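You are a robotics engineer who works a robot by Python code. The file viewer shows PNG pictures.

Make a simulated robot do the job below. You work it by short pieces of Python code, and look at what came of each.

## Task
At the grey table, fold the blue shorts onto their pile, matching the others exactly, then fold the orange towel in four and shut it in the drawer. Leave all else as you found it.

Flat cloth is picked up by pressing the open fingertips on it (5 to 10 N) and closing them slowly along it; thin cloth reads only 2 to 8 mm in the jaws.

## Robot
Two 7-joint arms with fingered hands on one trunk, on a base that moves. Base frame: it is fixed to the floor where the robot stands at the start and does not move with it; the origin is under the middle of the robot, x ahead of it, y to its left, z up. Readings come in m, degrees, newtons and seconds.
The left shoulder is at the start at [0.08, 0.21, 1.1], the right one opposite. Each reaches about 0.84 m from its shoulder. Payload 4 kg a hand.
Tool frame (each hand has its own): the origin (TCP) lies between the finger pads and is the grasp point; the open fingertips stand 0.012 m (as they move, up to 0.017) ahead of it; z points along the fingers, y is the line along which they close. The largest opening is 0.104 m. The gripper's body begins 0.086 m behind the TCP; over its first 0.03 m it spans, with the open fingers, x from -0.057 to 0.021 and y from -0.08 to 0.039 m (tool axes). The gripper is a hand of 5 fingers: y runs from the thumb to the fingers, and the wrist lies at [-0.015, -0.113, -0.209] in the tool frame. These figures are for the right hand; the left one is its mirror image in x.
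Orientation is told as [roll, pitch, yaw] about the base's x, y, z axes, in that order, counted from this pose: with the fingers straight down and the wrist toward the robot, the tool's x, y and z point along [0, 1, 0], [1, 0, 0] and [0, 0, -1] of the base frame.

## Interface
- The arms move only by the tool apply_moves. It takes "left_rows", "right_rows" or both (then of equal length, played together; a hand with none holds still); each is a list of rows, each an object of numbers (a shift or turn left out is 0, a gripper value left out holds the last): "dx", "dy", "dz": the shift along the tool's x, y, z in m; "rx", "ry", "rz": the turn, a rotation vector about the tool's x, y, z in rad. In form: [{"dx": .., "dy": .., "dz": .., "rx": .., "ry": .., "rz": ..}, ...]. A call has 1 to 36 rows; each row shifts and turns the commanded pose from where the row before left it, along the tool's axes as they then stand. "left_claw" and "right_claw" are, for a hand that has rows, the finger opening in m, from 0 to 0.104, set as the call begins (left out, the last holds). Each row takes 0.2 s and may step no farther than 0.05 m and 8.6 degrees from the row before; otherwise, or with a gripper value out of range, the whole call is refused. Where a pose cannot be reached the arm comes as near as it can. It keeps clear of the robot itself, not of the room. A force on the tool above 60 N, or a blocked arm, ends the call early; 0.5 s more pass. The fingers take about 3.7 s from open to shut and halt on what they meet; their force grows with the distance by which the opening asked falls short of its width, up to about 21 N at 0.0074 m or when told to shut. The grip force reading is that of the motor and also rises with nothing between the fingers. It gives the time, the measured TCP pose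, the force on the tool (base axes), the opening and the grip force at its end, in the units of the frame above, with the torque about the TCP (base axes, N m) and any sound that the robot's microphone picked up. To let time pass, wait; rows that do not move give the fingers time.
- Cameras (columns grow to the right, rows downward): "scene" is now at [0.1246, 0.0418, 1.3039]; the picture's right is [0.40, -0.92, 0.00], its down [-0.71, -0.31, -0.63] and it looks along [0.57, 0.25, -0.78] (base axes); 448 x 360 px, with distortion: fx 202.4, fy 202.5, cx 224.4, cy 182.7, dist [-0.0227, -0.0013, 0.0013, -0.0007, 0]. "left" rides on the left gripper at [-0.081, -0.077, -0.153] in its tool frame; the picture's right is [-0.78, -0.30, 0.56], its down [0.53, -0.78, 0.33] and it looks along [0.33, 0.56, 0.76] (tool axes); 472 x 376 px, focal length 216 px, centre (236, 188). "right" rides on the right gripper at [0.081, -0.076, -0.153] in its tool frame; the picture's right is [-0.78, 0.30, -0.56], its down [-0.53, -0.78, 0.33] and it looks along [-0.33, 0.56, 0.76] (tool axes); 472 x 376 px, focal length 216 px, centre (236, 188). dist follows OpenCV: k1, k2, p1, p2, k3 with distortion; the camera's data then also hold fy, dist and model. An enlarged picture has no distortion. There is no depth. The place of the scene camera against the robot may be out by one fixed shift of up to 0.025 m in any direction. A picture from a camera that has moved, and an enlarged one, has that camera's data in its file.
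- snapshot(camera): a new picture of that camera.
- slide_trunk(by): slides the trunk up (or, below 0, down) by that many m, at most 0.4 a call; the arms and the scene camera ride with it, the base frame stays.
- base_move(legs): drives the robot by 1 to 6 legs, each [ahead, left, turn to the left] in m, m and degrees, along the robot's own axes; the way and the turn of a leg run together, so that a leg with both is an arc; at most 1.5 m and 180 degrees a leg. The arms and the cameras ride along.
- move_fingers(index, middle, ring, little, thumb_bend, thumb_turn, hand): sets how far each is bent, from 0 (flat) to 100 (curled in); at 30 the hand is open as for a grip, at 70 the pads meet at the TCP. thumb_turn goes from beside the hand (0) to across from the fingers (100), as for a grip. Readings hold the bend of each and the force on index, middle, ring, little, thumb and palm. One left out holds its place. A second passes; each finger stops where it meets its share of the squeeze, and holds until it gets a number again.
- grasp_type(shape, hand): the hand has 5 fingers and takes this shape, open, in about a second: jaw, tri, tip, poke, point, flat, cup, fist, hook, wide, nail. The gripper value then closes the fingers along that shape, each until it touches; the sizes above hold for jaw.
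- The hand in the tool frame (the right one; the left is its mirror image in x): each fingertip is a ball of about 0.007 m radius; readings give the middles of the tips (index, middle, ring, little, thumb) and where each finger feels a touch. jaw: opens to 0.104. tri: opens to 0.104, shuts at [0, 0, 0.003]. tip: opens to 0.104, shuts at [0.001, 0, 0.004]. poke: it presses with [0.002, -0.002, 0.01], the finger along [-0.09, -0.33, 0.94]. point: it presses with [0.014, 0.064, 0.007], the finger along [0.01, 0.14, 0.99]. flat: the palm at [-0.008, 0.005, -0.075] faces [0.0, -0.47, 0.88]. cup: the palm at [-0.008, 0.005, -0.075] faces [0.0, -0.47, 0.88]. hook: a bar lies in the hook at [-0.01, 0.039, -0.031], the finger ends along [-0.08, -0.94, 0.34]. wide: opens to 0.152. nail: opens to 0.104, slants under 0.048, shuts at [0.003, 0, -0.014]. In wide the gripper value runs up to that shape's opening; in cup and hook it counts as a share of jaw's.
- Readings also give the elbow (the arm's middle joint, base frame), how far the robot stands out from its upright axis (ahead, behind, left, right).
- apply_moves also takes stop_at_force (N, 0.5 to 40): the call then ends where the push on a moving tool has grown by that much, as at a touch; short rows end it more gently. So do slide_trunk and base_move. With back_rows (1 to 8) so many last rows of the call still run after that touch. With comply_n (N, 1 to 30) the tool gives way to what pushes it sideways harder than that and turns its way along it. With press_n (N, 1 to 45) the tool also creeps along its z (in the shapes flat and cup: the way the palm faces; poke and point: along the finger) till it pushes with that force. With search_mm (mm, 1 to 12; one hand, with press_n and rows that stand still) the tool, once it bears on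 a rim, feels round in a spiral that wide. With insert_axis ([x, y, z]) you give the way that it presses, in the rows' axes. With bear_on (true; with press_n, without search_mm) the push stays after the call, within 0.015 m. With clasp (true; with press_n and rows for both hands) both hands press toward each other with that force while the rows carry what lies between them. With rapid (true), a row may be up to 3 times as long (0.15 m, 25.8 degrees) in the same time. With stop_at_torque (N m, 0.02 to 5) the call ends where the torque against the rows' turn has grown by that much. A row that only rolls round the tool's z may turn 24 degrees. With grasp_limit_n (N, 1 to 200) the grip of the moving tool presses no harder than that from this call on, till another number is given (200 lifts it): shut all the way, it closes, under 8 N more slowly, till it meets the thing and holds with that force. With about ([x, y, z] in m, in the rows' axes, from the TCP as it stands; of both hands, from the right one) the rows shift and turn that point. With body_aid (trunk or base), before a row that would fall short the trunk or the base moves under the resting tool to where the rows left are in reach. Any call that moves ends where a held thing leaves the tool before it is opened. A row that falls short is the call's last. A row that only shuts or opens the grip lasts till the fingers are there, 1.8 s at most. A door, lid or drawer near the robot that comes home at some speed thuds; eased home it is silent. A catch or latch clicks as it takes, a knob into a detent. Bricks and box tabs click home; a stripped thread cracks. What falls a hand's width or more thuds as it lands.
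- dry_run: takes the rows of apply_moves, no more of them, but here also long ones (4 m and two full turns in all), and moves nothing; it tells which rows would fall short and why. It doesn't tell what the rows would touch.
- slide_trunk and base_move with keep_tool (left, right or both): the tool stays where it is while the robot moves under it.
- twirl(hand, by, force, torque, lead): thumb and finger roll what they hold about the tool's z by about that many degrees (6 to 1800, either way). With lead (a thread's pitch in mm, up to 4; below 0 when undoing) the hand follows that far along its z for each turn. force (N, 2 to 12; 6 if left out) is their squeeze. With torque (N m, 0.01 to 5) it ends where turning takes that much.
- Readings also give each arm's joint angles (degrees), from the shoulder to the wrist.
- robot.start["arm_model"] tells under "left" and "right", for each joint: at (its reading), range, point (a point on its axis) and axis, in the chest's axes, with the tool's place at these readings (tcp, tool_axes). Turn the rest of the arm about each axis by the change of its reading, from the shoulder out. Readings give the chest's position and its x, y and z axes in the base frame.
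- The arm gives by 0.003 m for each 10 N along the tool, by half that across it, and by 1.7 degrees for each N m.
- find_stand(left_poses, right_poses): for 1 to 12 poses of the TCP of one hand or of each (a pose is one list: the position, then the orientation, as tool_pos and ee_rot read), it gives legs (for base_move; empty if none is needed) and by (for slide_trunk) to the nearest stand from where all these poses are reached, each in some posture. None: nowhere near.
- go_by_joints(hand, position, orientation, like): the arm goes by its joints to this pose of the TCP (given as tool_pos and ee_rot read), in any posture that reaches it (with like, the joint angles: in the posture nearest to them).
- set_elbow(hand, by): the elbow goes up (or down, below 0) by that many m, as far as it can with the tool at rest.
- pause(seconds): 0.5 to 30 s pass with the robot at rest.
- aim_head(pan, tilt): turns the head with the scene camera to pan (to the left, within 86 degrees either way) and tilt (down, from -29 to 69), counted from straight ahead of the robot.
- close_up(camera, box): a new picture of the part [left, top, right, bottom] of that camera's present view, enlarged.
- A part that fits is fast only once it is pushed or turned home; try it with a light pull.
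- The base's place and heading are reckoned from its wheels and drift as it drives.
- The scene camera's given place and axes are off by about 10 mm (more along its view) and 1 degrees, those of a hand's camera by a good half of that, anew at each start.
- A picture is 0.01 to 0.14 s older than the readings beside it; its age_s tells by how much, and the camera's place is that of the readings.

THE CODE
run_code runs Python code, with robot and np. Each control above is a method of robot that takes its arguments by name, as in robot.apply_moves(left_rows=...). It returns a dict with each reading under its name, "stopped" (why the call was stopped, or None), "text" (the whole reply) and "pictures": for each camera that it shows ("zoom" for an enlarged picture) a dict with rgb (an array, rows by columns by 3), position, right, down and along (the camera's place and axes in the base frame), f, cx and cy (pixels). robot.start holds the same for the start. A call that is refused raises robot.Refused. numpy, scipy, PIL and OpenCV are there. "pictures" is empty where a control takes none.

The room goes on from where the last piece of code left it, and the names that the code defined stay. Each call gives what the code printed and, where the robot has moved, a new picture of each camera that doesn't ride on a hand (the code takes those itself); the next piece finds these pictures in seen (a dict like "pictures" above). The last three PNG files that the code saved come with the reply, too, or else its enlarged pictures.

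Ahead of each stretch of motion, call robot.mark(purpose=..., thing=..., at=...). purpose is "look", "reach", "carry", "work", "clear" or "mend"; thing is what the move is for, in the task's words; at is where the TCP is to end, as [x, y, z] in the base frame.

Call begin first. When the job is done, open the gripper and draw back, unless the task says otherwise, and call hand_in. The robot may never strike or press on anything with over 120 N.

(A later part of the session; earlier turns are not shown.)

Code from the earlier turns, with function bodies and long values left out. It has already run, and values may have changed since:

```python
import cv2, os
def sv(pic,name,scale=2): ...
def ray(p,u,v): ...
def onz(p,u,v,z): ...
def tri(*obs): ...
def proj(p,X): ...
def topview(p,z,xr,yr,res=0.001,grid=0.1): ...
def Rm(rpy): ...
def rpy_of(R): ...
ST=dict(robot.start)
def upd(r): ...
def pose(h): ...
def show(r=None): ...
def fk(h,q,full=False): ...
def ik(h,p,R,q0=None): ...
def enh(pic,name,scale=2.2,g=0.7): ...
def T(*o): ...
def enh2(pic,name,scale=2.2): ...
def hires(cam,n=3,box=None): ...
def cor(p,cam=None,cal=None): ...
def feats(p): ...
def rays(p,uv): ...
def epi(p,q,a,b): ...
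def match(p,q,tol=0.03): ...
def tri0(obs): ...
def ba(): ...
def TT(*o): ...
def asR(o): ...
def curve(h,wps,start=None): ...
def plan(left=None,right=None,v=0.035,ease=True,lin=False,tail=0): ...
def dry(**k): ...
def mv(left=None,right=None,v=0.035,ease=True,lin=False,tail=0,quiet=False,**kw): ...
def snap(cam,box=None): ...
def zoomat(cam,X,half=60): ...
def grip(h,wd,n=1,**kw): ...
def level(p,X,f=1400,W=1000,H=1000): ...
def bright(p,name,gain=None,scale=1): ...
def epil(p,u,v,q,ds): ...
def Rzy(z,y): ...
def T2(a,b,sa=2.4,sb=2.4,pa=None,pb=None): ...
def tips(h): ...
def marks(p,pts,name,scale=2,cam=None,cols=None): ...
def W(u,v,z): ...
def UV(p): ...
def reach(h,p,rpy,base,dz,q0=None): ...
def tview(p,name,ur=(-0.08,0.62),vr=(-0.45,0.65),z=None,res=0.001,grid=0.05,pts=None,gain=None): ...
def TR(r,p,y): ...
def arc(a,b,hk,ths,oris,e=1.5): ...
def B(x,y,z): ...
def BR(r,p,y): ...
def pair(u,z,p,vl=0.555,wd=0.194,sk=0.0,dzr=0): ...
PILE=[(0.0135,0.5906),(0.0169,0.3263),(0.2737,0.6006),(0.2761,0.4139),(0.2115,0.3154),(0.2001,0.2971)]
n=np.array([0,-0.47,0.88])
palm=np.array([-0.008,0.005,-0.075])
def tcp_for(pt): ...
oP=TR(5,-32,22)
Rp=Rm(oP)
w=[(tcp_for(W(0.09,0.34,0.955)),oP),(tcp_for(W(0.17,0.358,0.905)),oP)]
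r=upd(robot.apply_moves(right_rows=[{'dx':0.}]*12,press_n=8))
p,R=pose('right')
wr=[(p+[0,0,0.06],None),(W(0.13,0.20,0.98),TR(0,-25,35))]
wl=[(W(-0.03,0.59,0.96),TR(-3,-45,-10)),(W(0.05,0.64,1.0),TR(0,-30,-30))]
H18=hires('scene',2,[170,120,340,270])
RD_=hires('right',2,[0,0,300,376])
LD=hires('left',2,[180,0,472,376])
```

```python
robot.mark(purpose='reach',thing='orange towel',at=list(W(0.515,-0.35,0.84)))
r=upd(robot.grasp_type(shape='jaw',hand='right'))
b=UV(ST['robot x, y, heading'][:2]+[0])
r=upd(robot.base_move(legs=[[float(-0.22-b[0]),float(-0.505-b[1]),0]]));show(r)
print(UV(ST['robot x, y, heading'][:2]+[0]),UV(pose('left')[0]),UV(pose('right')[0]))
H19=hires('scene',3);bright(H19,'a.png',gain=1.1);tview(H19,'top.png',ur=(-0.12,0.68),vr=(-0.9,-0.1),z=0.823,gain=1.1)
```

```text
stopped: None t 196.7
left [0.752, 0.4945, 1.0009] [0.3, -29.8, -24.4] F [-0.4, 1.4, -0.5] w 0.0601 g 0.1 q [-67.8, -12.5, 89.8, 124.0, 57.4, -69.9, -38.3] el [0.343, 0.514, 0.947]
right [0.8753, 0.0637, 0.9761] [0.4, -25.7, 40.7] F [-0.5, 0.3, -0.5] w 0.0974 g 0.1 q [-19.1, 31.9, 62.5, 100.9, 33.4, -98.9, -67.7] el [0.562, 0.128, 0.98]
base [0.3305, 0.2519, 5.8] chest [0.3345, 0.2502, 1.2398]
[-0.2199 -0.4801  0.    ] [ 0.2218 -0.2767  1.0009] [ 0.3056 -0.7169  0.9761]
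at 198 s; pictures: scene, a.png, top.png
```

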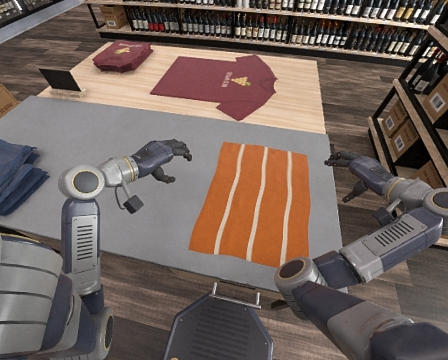

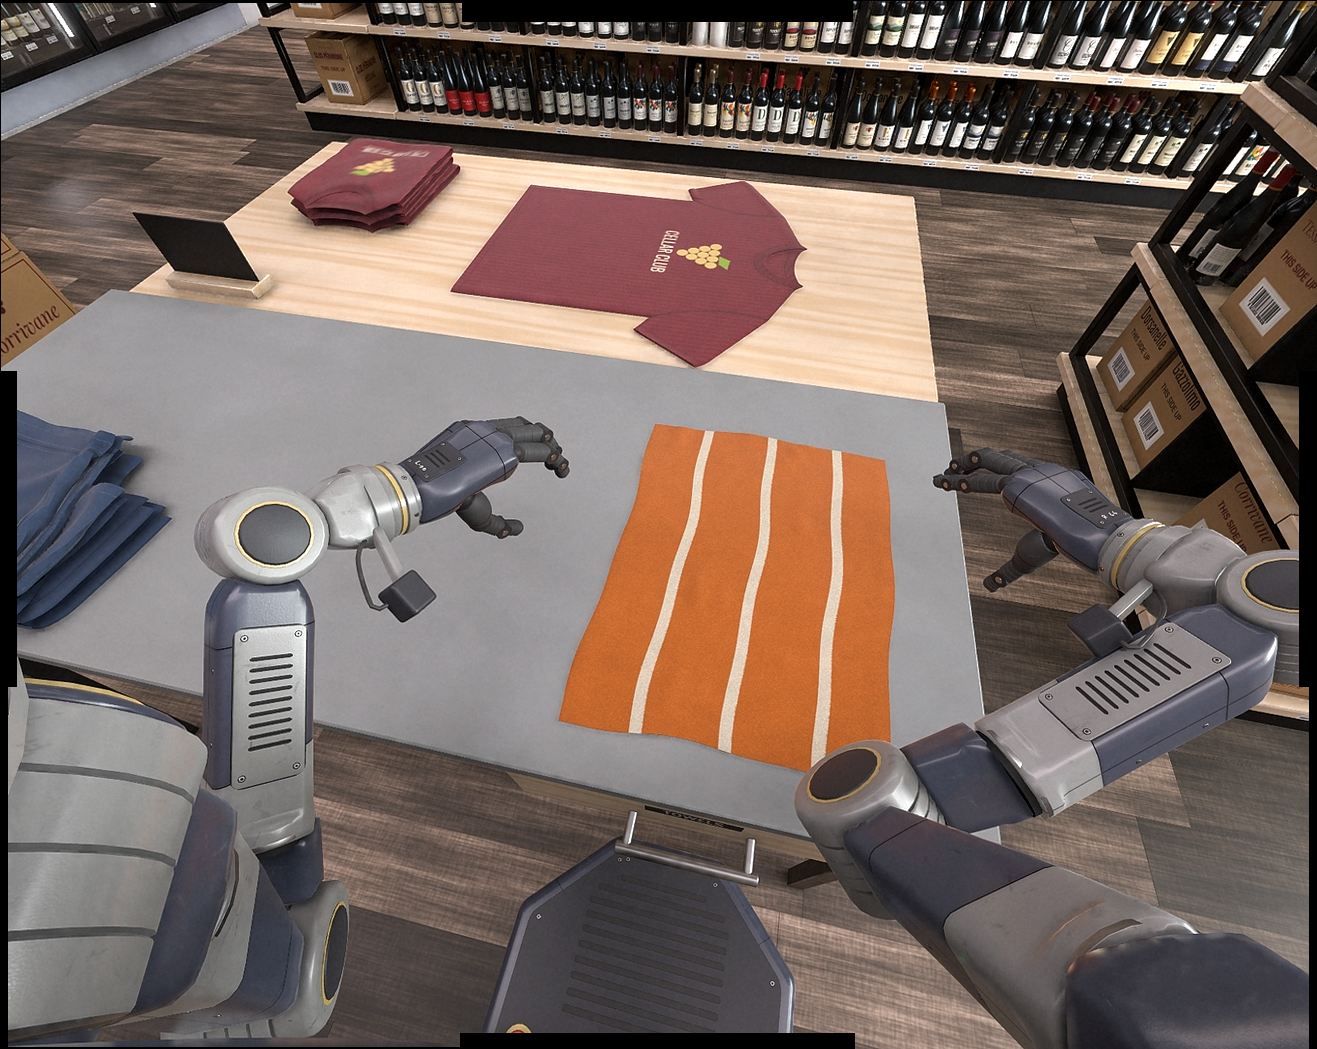

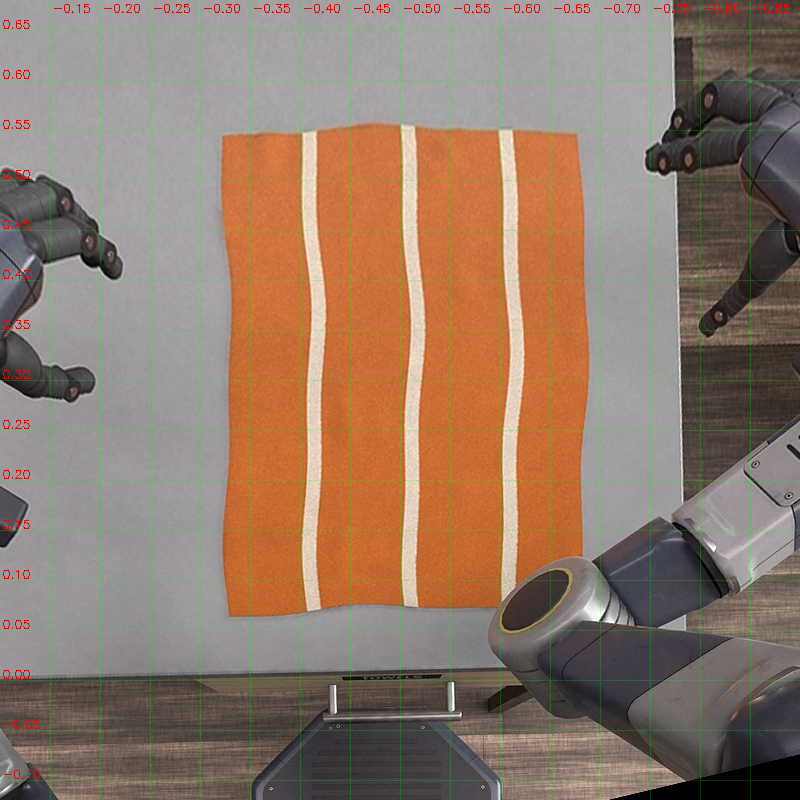

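```python
b=ST['robot x, y, heading']
for dz in (0.09,0.2):
  print(dz)
  ql=[30,55,-55,40,20,-45,30];qr=[0,48,-16,40,6,-50,12]
  for u,z,p,y in [(0.533,0.835,0,8),(0.42,0.98,-10,12),(0.305,1.04,-25,15),(0.18,0.96,-30,20),(0.085,0.85,-25,20)]:
    x=reach('left',W(u,-0.345,z),TR(0,p,-y),b,dz,ql);ql=x[0];x2=reach('right',W(u,-0.655,z),TR(0,p,y),b,dz,qr);qr=x2[0];print(' ',*x,'|',*x2)
wl=[(W(0.50,-0.34,0.96),TR(0,-8,-10)),(W(0.53,-0.345,0.915),TR(0,0,-8))]
wr=[(W(0.50,-0.665,0.96),TR(0,-8,12)),(W(0.532,-0.655,0.915),TR(0,0,8))]
dry(left=wl,right=wr)
```

```text
0.09
  [  3.  68. -46.  21.  39. -46.   5.] 0.0 0.0 [0.66 0.52 1.07] | [  3.  63. -13.  25.  15. -51.  -6.] 0.0 0.0 [0.69 0.06 1.04]
  [ 23.  53. -44.  84.  27. -76.  16.] 0.0 0.0 [0.59 0.59 1.  ] | [ 11.  45. -13.  85.  16. -82.  -4.] 0.0 0.0 [0.63 0.03 0.96]
  [ 35.  37. -46. 120.  22. -81.  15.] 0.0 0.0 [0.51 0.59 0.94] | [ 16.  28. -11. 121.  21. -87.  -7.] 0.0 0.0 [0.56 0.02 0.92]
  [ 42. -22. -32. 139.  27. -65. -37.] 0.0 0.0 [0.3  0.38 0.92] | [ 23. -17.  -2. 139.  40. -68. -37.] 0.0 0.0 [0.33 0.08 0.91]
  [  9. -52.  -1. 133.  51. -33. -61.] 0.0 0.0 [0.15 0.41 1.02] | [ 26. -49.   6. 132.  64. -52. -76.] 0.0 0.0 [0.21 0.13 1.01]
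0.2
  [ -3.  64. -90.   5.  85. -21.   2.] 0.009 5.8 [0.66 0.5  1.17] | [  0.  62. -13.   5.  19. -26. -12.] 0.006 4.3 [0.69 0.07 1.14]
  [ 37.  64. -87.  78.  36. -48.  40.] 0.0 0.0 [0.58 0.67 1.17] | [ 10.  33. -12.  80.  14. -65.  -9.] 0.0 0.0 [0.58 0.04 1.04]
  [ 64.  31. -83. 115.  14. -56.  20.] 0.0 0.0 [0.43 0.62 1.04] | [ 15.   8.  -9. 115.  21. -64. -19.] 0.0 0.0 [0.46 0.04 1.  ]
  [ 104.   49. -144.  122.  -30.  -27.   64.] 0.0 0.0 [0.3  0.69 1.12] | [ 17. -28.   3. 122.  54. -46. -59.] 0.0 0.0 [0.28 0.08 1.05]
  [ 104.   52. -144.  113.   28.  -24.   14.] 0.016 22.5 [0.3  0.69 1.13] | [ 22. -44.   6. 109.  79. -42. -96.] 0.0 0.0 [0.22 0.11 1.1 ]
12 left hand would fall short: row 4, 5, 6, 7, 8, 9, 10, 11, 12 (row 4: joint 1 at its end (1 is at the shoulder); short by 0.037 m and 3.0 degrees; another posture of the arm reaches the last pose; with body_aid the robot looks for a place from which the rows are in reach)
left fingertips at the last pose, as now bent (base frame): [[1.102, 0.447, 0.911], [1.103, 0.464, 0.911], [1.104, 0.481, 0.915], [1.108, 0.495, 0.927], [1.028, 0.456, 0.912]]
right fingertips at the last pose, as now bent (base frame): [[1.149, 0.164, 0.911], [1.155, 0.149, 0.911], [1.16, 0.132, 0.915], [1.161, 0.117, 0.934], [1.037, 0.132, 0.914]]
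at 200 s; pictures: scene
```

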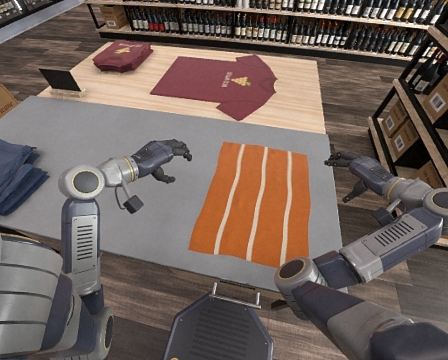

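```python
robot.mark(purpose='reach',thing='orange towel',at=list(W(0.532,-0.345,0.835)))
oL=TR(0,0,-8);oR=TR(0,0,8)
r=upd(robot.go_by_joints(hand='left',position=list(map(float,W(0.525,-0.345,0.93))),orientation=list(map(float,oL)),like=[10,62,-45,35,30,-55,10]));show(r)
robot.mark(purpose='reach',thing='orange towel',at=list(W(0.534,-0.655,0.835)))
r=upd(robot.go_by_joints(hand='right',position=list(map(float,W(0.527,-0.655,0.93))),orientation=list(map(float,oR)),like=[5,58,-13,38,15,-58,-6]));show(r)
r=upd(robot.slide_trunk(by=-0.05));show(r)
H20=hires('scene',2,[150,110,370,300]);tview(H20,'top.png',ur=(-0.12,0.68),vr=(-0.9,-0.1),z=0.823,gain=1.1)
LA=snap('left');RA=snap('right');marks(LA,[W(0.545,-0.322,0.823)],'a.png');marks(RA,[W(0.547,-0.677,0.823)],'b.png')
```

```text
stopped: None t 204.1
left [1.0604, 0.454, 0.9304] [-0.1, 0.2, -2.7] F [1.9, 1.4, 0.1] w 0.0601 g 0.1 q [5.9, 66.7, -39.6, 33.7, 31.5, -56.9, 7.6] el [0.652, 0.533, 1.107]
right [0.8758, 0.063, 0.9757] [0.4, -25.7, 40.7] F [0.2, 1.2, -0.3] w 0.0974 g 0.0 q [-19.1, 31.7, 62.6, 101.1, 33.5, -99.0, -67.6] el [0.562, 0.128, 0.98]
base [0.3306, 0.252, 5.8] chest [0.3365, 0.2495, 1.2398]
stopped: None t 207.6
left [1.0603, 0.4536, 0.9299] [-0.2, 0.2, -2.7] F [1.9, 2.0, 0.6] w 0.0601 g 0.1 q [6.0, 66.5, -39.7, 34.2, 31.4, -57.1, 7.8] el [0.652, 0.534, 1.106]
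right [1.0897, 0.1462, 0.9298] [0.0, 0.0, 13.2] F [-1.4, 1.0, 0.3] w 0.0974 g 0.1 q [3.1, 61.7, -10.2, 36.8, 12.0, -60.9, -4.9] el [0.688, 0.057, 1.08]
base [0.3306, 0.252, 5.8] chest [0.3374, 0.2497, 1.2396]
stopped: None t 208.8
left [1.0598, 0.4543, 0.8808] [-0.2, 0.2, -2.7] F [1.4, 2.3, -1.3] w 0.0601 g 0.1 q [6.3, 66.5, -40.3, 34.3, 31.9, -56.9, 8.0] el [0.652, 0.535, 1.057]
right [1.0894, 0.1457, 0.8811] [0.0, 0.1, 13.1] F [-0.4, -1.0, 1.0] w 0.0974 g 0.0 q [3.1, 61.8, -10.3, 36.7, 12.1, -61.0, -4.9] el [0.688, 0.057, 1.031]
base [0.3306, 0.252, 5.8] chest [0.3368, 0.2497, 1.1905]
at 210 s; pictures: scene, top.png, a.png, b.png
```

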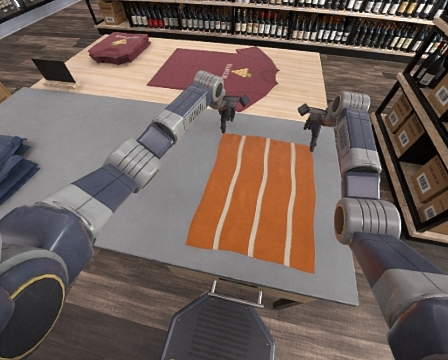

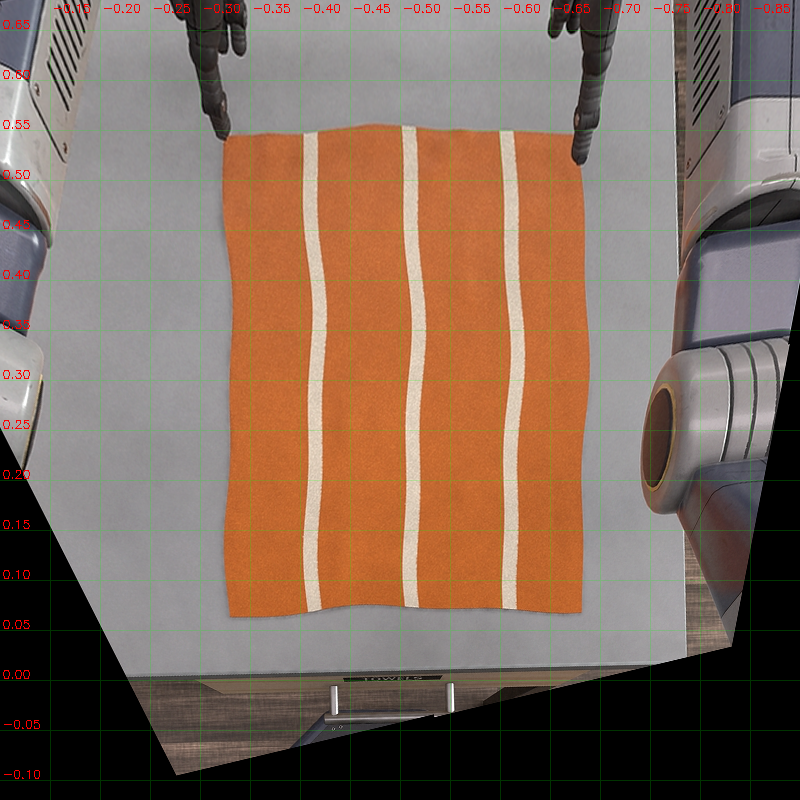

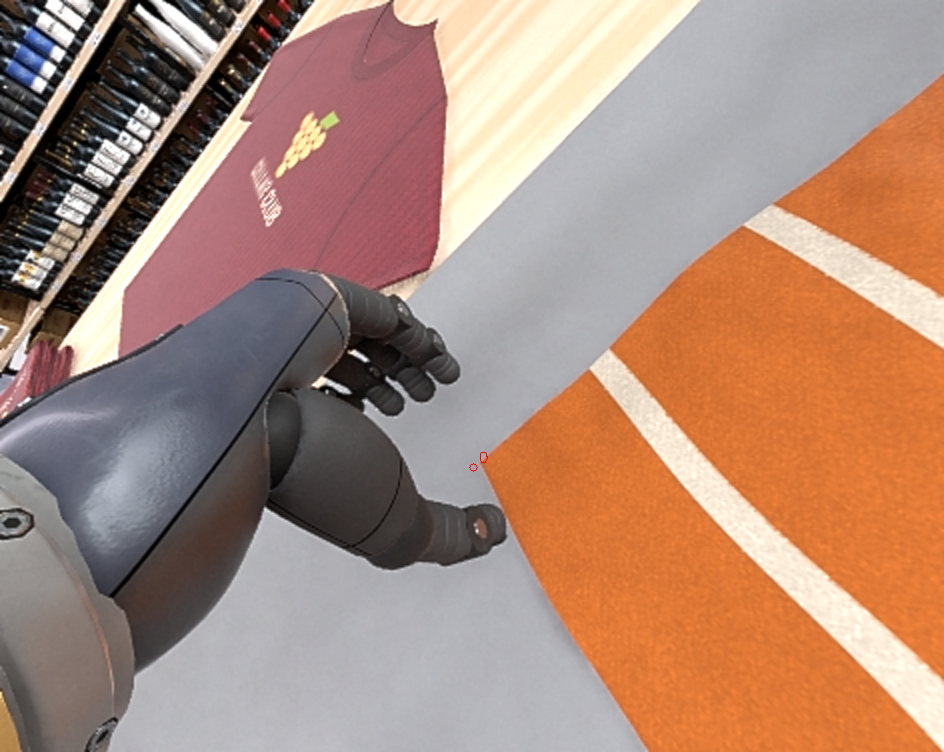

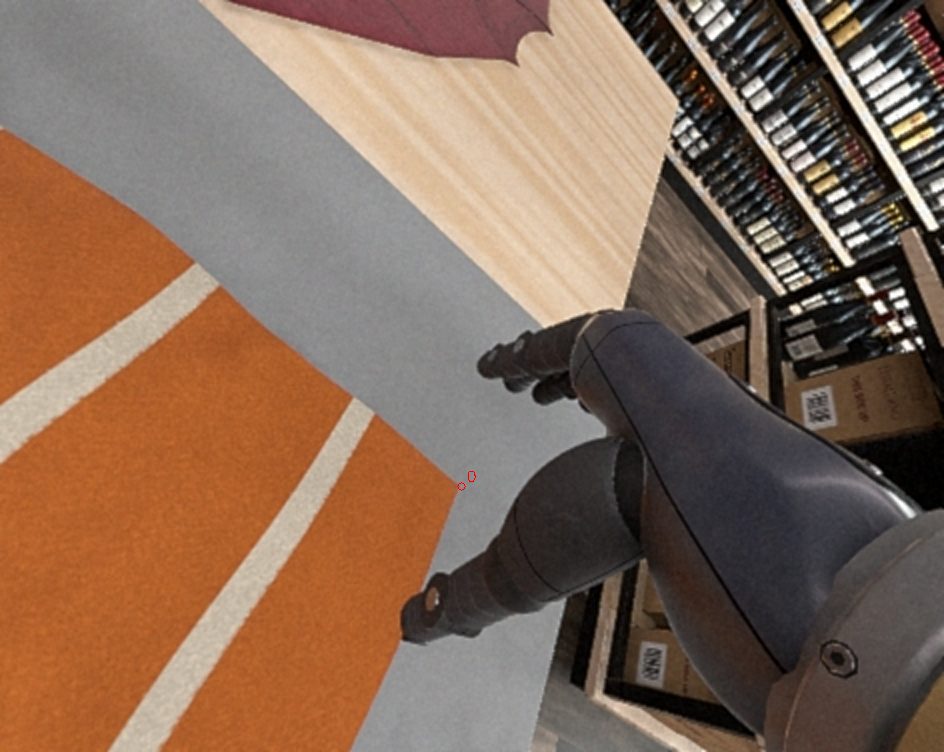

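```python
wl=[(W(0.533,-0.349,0.836),oL)];wr=[(W(0.534,-0.656,0.836),oR)]
dry(left=wl,right=wr,v=0.008)
r=mv(left=wl,right=wr,v=0.008,left_claw=0.042,right_claw=0.042,stop_at_force=8)
r=upd(robot.apply_moves(left_rows=[{'dx':0.}]*6,right_rows=[{'dx':0.}]*6,press_n=7));show(r);print(ST['left_finger forces'],ST['right_finger forces'])
r=grip('both',0.0,6,press_n=7);show(r);print(ST['left_bend'],ST['right_bend'])
sv(snap('left',[150,140,340,320]),'a.png',1.6);sv(snap('right',[130,140,320,320]),'b.png',1.6)
```

```text
8 every row is in reach
left fingertips at the last pose, as now bent (base frame): [[1.105, 0.443, 0.831], [1.106, 0.46, 0.831], [1.107, 0.477, 0.835], [1.111, 0.491, 0.847], [1.031, 0.453, 0.832]]
right fingertips at the last pose, as now bent (base frame): [[1.151, 0.164, 0.831], [1.158, 0.148, 0.831], [1.163, 0.131, 0.835], [1.164, 0.116, 0.854], [1.041, 0.131, 0.834]]
stopped: None t 215.1
left [1.0682, 0.4508, 0.8342] [0.0, 0.0, -2.6] F [1.7, 1.8, -0.1] w 0.0411 g 0.1 q [2.5, 66.1, -39.3, 24.0, 32.3, -48.1, 5.4] el [0.654, 0.517, 1.055]
right [1.0983, 0.1451, 0.835] [0.0, 0.1, 13.2] F [0.4, 1.7, 0.2] w 0.0421 g 0.1 q [2.3, 62.5, -9.8, 26.4, 12.8, -51.6, -6.8] el [0.69, 0.061, 1.035]
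base [0.3306, 0.252, 5.8] chest [0.3372, 0.2496, 1.1904]
stopped: None t 216.5
left [1.0686, 0.4502, 0.8322] [0.0, 0.0, -2.7] F [0.0, 1.3, 7.0] w 0.0415 g 0.0 q [1.6, 66.7, -38.9, 21.5, 32.8, -46.9, 4.4] el [0.657, 0.514, 1.058]
right [1.0982, 0.145, 0.8334] [0.0, 0.1, 13.1] F [-0.7, 1.2, 7.3] w 0.0424 g 0.0 q [2.2, 63.2, -9.7, 24.6, 12.9, -50.7, -7.1] el [0.692, 0.061, 1.038]
base [0.3305, 0.252, 5.8] chest [0.3349, 0.2495, 1.1905]
[0.0, 0.0, 0.0, 0.1, 0.0, 0.1] [0.0, 0.0, 0.0, 0.0, 0.1, 0.0]
stopped: None t 219.8
left [1.0691, 0.4489, 0.8324] [-0.1, -0.4, -2.8] F [0.0, 0.2, 5.8] w 0.0 g 20.8 q [1.7, 66.5, -38.9, 21.9, 32.7, -46.6, 4.6] el [0.656, 0.514, 1.057]
right [1.0985, 0.1461, 0.834] [0.1, -0.3, 13.2] F [-0.7, 1.6, 7.8] w 0.0 g 21.3 q [2.1, 63.0, -9.7, 24.9, 12.9, -50.4, -7.0] el [0.691, 0.062, 1.037]
base [0.3306, 0.252, 5.8] chest [0.3347, 0.2495, 1.1905]
[70.0, 71.0, 72.0, 72.0, 69.0, 100.0] [71.0, 71.0, 72.0, 72.0, 70.0, 100.0]
at 220 s; pictures: scene, a.png, b.png
```

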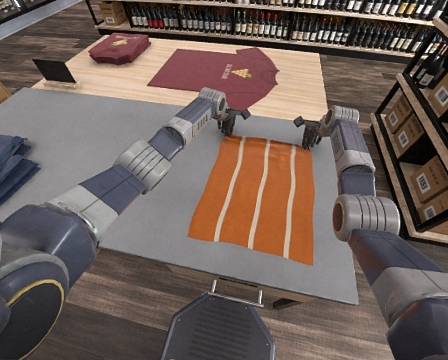

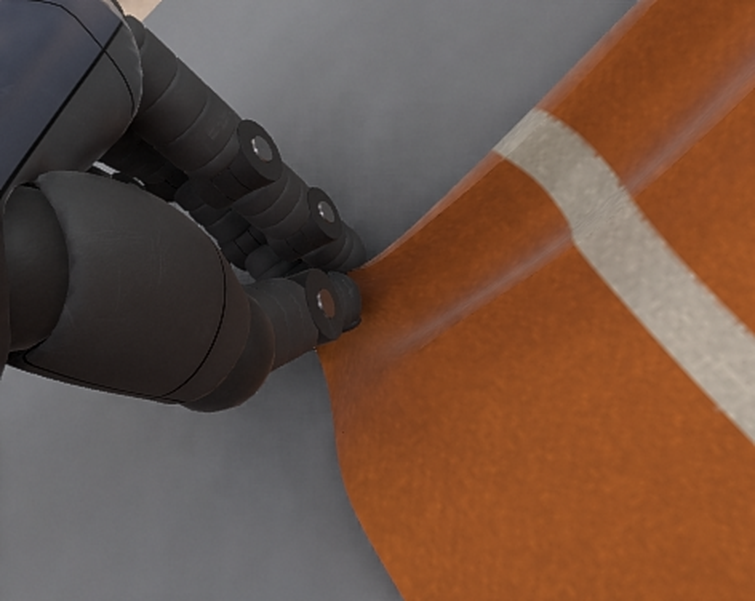

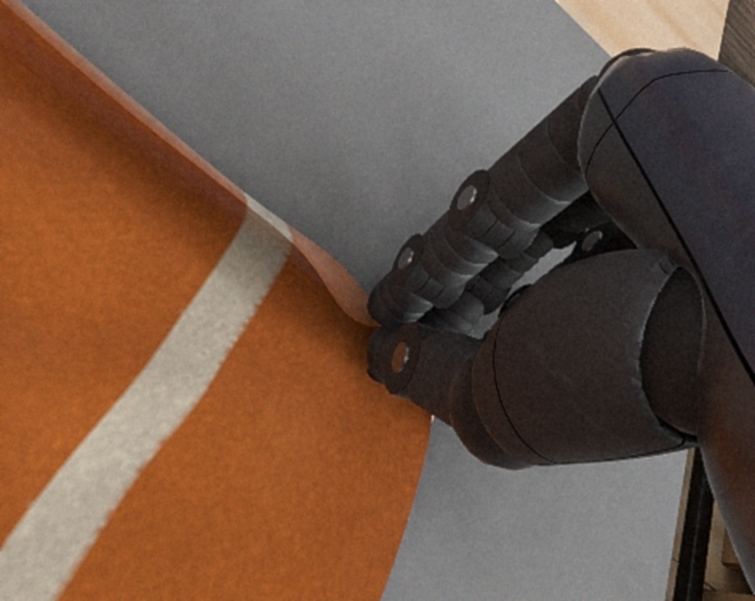

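```python
def ocorners(p,z=0.823,ur=(-0.12,0.68),vr=(-0.9,-0.1)):
    raw=tview(p,'top.png',ur=ur,vr=vr,z=z,gain=1.1).astype(int);m=((raw[...,0]-raw[...,2]>70)&(raw[...,0]>110)).astype(np.uint8)
    m=cv2.morphologyEx(m,cv2.MORPH_CLOSE,np.ones((25,25),np.uint8));n,l,s,_=cv2.connectedComponentsWithStats(m);m=l==1+np.argmax(s[1:,4])
    r,c=np.nonzero(m);u=ur[1]-r*0.001;v=vr[1]-c*0.001
    return {k:(round(u[i],3),round(v[i],3)) for k,i in dict(FL=np.argmax(u+v),FR=np.argmax(u-v),NL=np.argmax(-u+v),NR=np.argmax(-u-v)).items()}
H21=hires('scene',2,[150,110,370,300]);TC=ocorners(H21);print(TC)
ths=[22,52,90,125,152]
aL,bL=W(0.533,-0.349,0.836),W(TC['NL'][0]+0.036,TC['NL'][1]-0.022,0.842);aR,bR=W(0.534,-0.656,0.836),W(TC['NR'][0]+0.036,TC['NR'][1]+0.022,0.842)
wl=arc(aL,bL,0.9,ths,[TR(0,-4,-8),TR(0,-14,-10),TR(0,-28,-12),TR(0,-33,-14),TR(0,-35,-15)])
wr=arc(aR,bR,0.9,ths,[TR(0,-4,8),TR(0,-14,10),TR(0,-28,12),TR(0,-33,14),TR(0,-35,15)])
for a,b in zip(wl,wr): print(UV(a[0]),UV(b[0]))
r=dry(left=wl+[(bL,TR(0,-35,-15))],right=wr+[(bR,TR(0,-35,15))],v=0.028)
```

```text
{'FL': (np.float64(0.521), np.float64(-0.333)), 'FR': (np.float64(0.521), np.float64(-0.673)), 'NL': (np.float64(0.086), np.float64(-0.327)), 'NR': (np.float64(0.088), np.float64(-0.678))}
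[ 0.504  -0.349   0.9006] [ 0.505  -0.656   0.9004]
[ 0.4406 -0.349   0.9677] [ 0.4419 -0.656   0.9674]
[ 0.3275 -0.349   1.024 ] [ 0.329  -0.656   1.0235]
[ 0.2217 -0.349   0.9765] [ 0.2234 -0.656   0.9762]
[ 0.1623 -0.349   0.9205] [ 0.1642 -0.656   0.9203]
23 every row is in reach
left fingertips at the last pose, as now bent (base frame): [[0.662, 0.41, 0.836], [0.663, 0.427, 0.836], [0.664, 0.444, 0.838], [0.661, 0.459, 0.849], [0.653, 0.418, 0.83]]
right fingertips at the last pose, as now bent (base frame): [[0.69, 0.112, 0.835], [0.696, 0.097, 0.836], [0.699, 0.08, 0.838], [0.699, 0.064, 0.849], [0.684, 0.103, 0.83]]
at 220 s; pictures: scene, top.png
```

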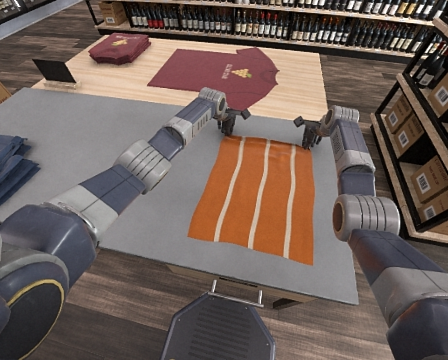

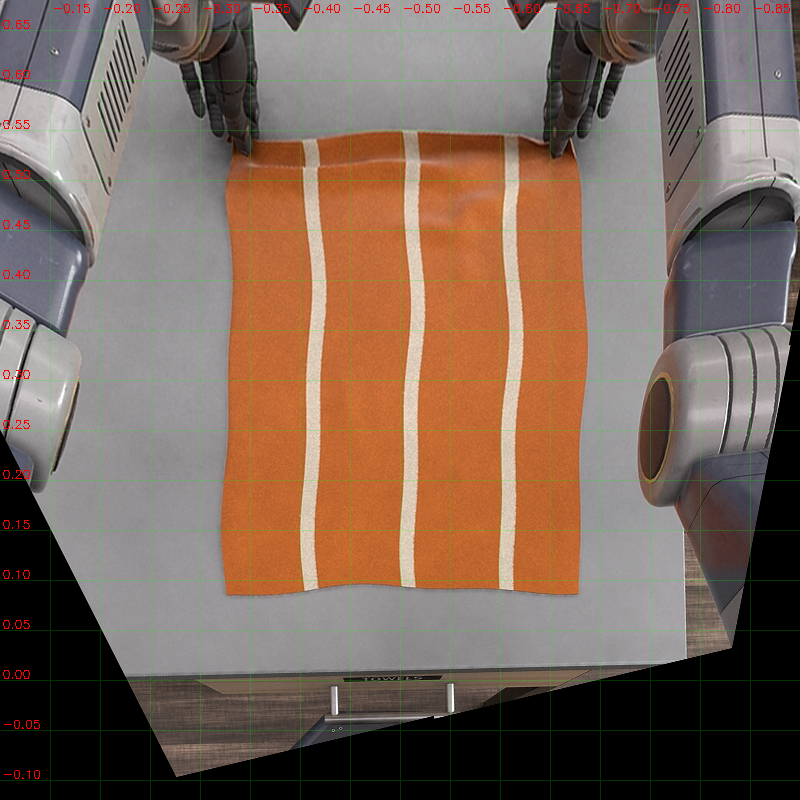

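```python
robot.mark(purpose='work',thing='orange towel',at=list(bL))
mv(left=wl+[(W(0.135,-0.349,0.872),TR(0,-35,-15))],right=wr+[(W(0.137,-0.657,0.872),TR(0,-35,15))],v=0.028,tail=1)
H22=hires('scene',2,[150,130,370,320]);print(ocorners(H22,ur=(-0.1,0.45)))
sv(snap('left'),'a.png',2);sv(snap('right'),'b.png',2)
```

```text
stopped: None t 226.2
left [0.6724, 0.417, 0.8679] [0.6, -34.8, -10.2] F [-0.2, 1.7, -1.3] w 0.0 g 20.7 q [-0.5, -45.0, -1.7, 128.0, 47.3, -17.3, -52.0] el [0.166, 0.446, 0.992]
right [0.7023, 0.1066, 0.8681] [-0.3, -34.6, 20.5] F [-0.5, 2.2, 1.3] w 0.0 g 20.5 q [8.8, -44.1, 7.1, 127.7, 69.0, -30.7, -70.5] el [0.211, 0.063, 0.9881]
base [0.3305, 0.252, 5.8] chest [0.3328, 0.2493, 1.1899]
{'FL': (np.float64(0.331), np.float64(-0.328)), 'FR': (np.float64(0.331), np.float64(-0.69)), 'NL': (np.float64(0.086), np.float64(-0.327)), 'NR': (np.float64(0.088), np.float64(-0.677))}
at 227 s; pictures: scene, top.png, a.png, b.png
```

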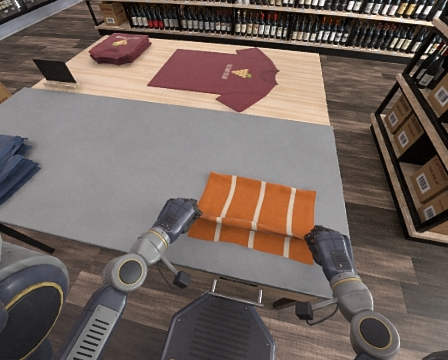

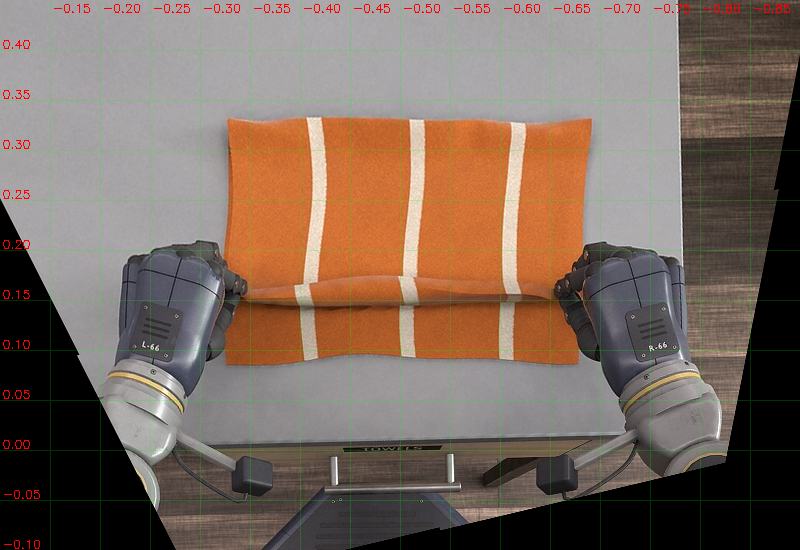

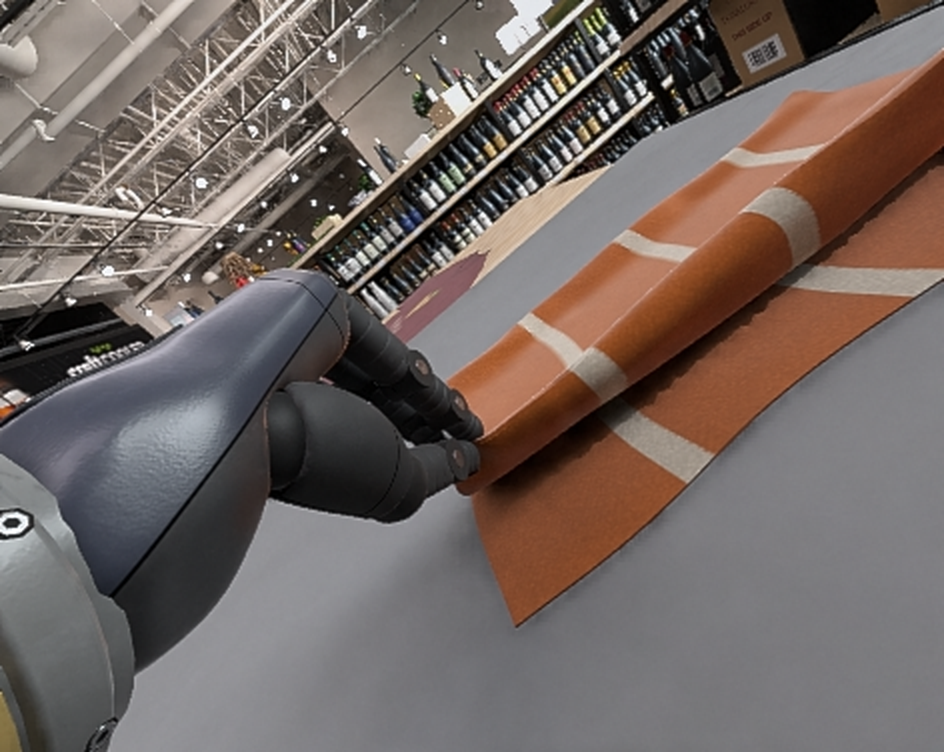

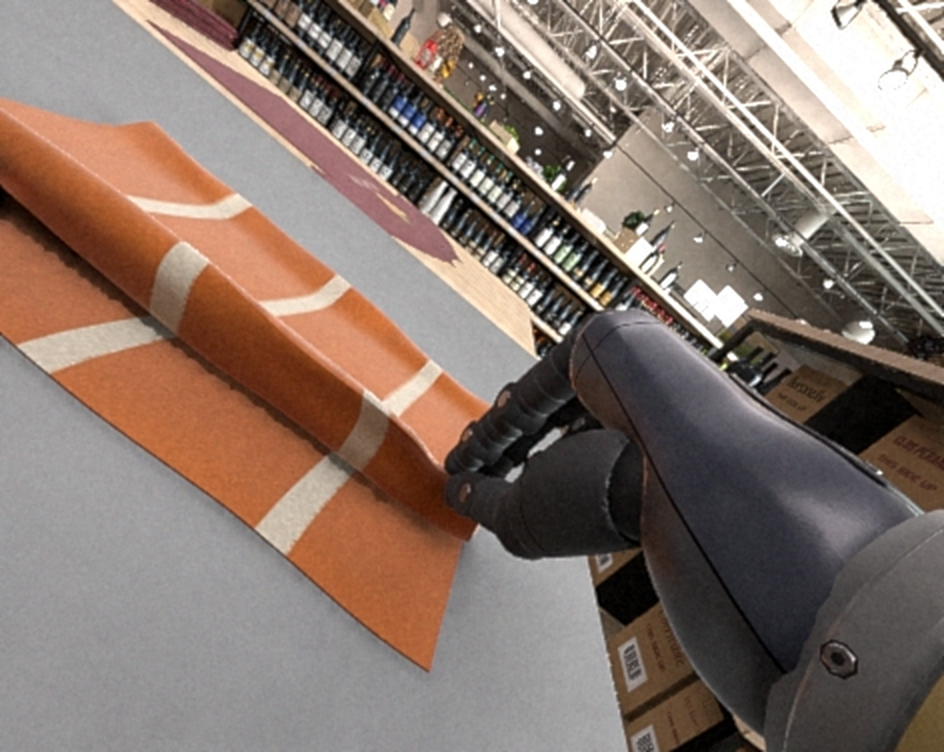

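```python
wl=[(W(0.106,-0.346,0.845),TR(0,-46,-20))];wr=[(W(0.108,-0.657,0.845),TR(0,-46,20))]
dry(left=wl,right=wr,v=0.012)
mv(left=wl,right=wr,v=0.012,tail=1)
H22=hires('scene',2,[150,130,370,320]);print(ocorners(H22,ur=(-0.1,0.45)))
sv(snap('left'),'a.png',2);sv(snap('right'),'b.png',2)
```

```text
8 every row is in reach
left fingertips at the last pose, as now bent (base frame): [[0.645, 0.408, 0.844], [0.648, 0.426, 0.843], [0.649, 0.442, 0.845], [0.646, 0.458, 0.854], [0.639, 0.417, 0.837]]
right fingertips at the last pose, as now bent (base frame): [[0.673, 0.111, 0.843], [0.681, 0.097, 0.843], [0.685, 0.08, 0.845], [0.685, 0.063, 0.854], [0.67, 0.103, 0.836]]
stopped: None t 232.8
left [0.6424, 0.4153, 0.8454] [-0.5, -45.9, -14.6] F [0.5, 1.8, 0.3] w 0.0 g 20.7 q [-53.8, -56.5, 9.6, 116.2, 57.9, 31.3, -40.9] el [0.214, 0.658, 1.041]
right [0.6729, 0.1052, 0.8443] [0.6, -46.3, 24.7] F [-0.7, 1.0, 2.1] w 0.0 g 21.0 q [12.6, -47.8, 11.8, 114.4, 113.2, -44.8, -114.9] el [0.2, 0.08, 1.003]
base [0.3306, 0.252, 5.8] chest [0.3326, 0.2499, 1.1901]
{'FL': (np.float64(0.32), np.float64(-0.326)), 'FR': (np.float64(0.324), np.float64(-0.69)), 'NL': (np.float64(0.085), np.float64(-0.338)), 'NR': (np.float64(0.087), np.float64(-0.656))}
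at 234 s; pictures: scene, top.png, a.png, b.png
```

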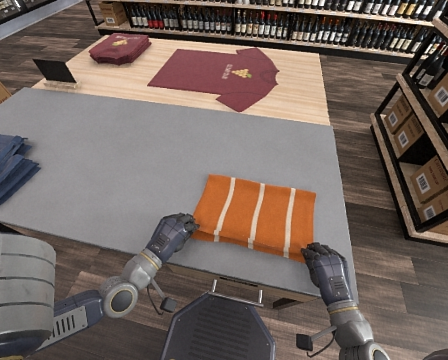

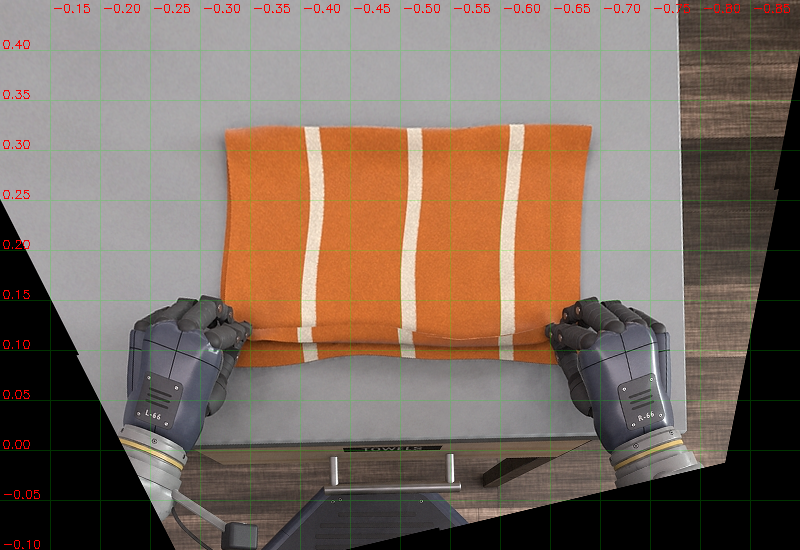

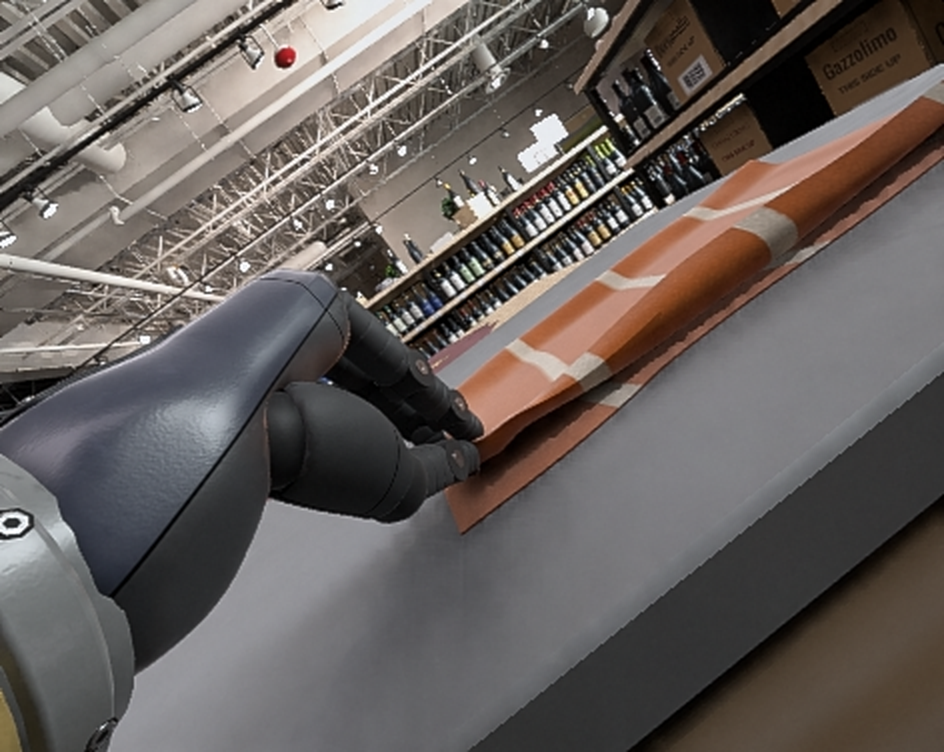

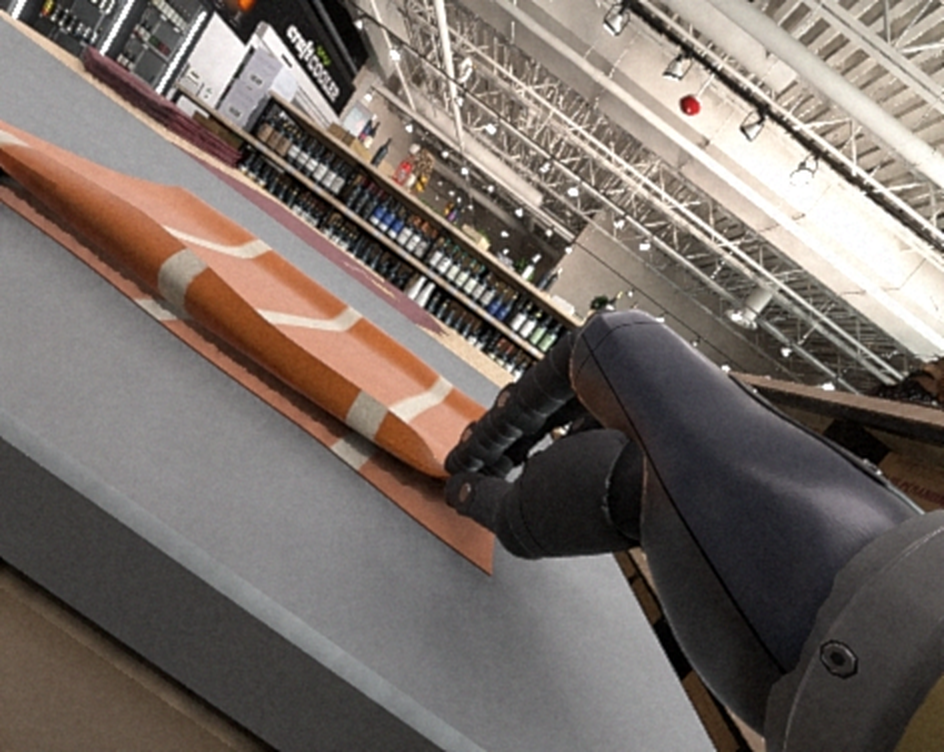

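```python
robot.mark(purpose='clear',thing='orange towel',at=list(W(0.11,-0.31,0.94)))
r=mv(left=[(W(0.104,-0.346,0.853),None)],right=[(W(0.106,-0.657,0.853),None)],v=0.003,ease=False,tail=3,left_claw=0.035,right_claw=0.035,quiet=True)
wl=[(W(0.085,-0.335,0.875),TR(0,-40,-20)),(W(0.13,-0.29,0.95),TR(0,-25,-25))];wr=[(W(0.087,-0.668,0.875),TR(0,-40,20)),(W(0.13,-0.70,0.95),TR(0,-25,20))]
dry(left=wl,right=wr,v=0.025)
mv(left=wl,right=wr,v=0.025,tail=2)
H23=hires('scene',2,[150,130,370,320]);print(ocorners(H23,ur=(-0.1,0.45)))
sv(snap('left'),'a.png',2);sv(snap('right'),'b.png',2)
```

```text
8 every row is in reach
left fingertips at the last pose, as now bent (base frame): [[0.682, 0.459, 0.957], [0.687, 0.475, 0.957], [0.692, 0.492, 0.961], [0.694, 0.506, 0.972], [0.64, 0.48, 0.936]]
right fingertips at the last pose, as now bent (base frame): [[0.719, 0.081, 0.957], [0.726, 0.066, 0.957], [0.732, 0.049, 0.961], [0.735, 0.035, 0.972], [0.679, 0.055, 0.936]]
stopped: None t 237.7
left [0.6617, 0.4727, 0.9499] [0.1, -25.1, -19.9] F [1.4, 2.3, -1.4] w 0.0359 g 0.0 q [-32.7, -35.3, 51.6, 141.2, 56.5, -57.8, -27.7] el [0.22, 0.535, 0.952]
right [0.7002, 0.0652, 0.9499] [-0.4, -24.8, 25.7] F [-0.5, 2.9, 0.4] w 0.036 g 0.1 q [-20.4, -32.1, 49.2, 141.5, 57.6, -62.3, -31.8] el [0.274, -0.013, 0.943]
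base [0.3305, 0.252, 5.8] chest [0.3331, 0.2494, 1.1897]
{'FL': (np.float64(0.321), np.float64(-0.327)), 'FR': (np.float64(0.324), np.float64(-0.69)), 'NL': (np.float64(0.084), np.float64(-0.327)), 'NR': (np.float64(0.088), np.float64(-0.678))}
at 238 s; pictures: scene, top.png, a.png, b.png
```

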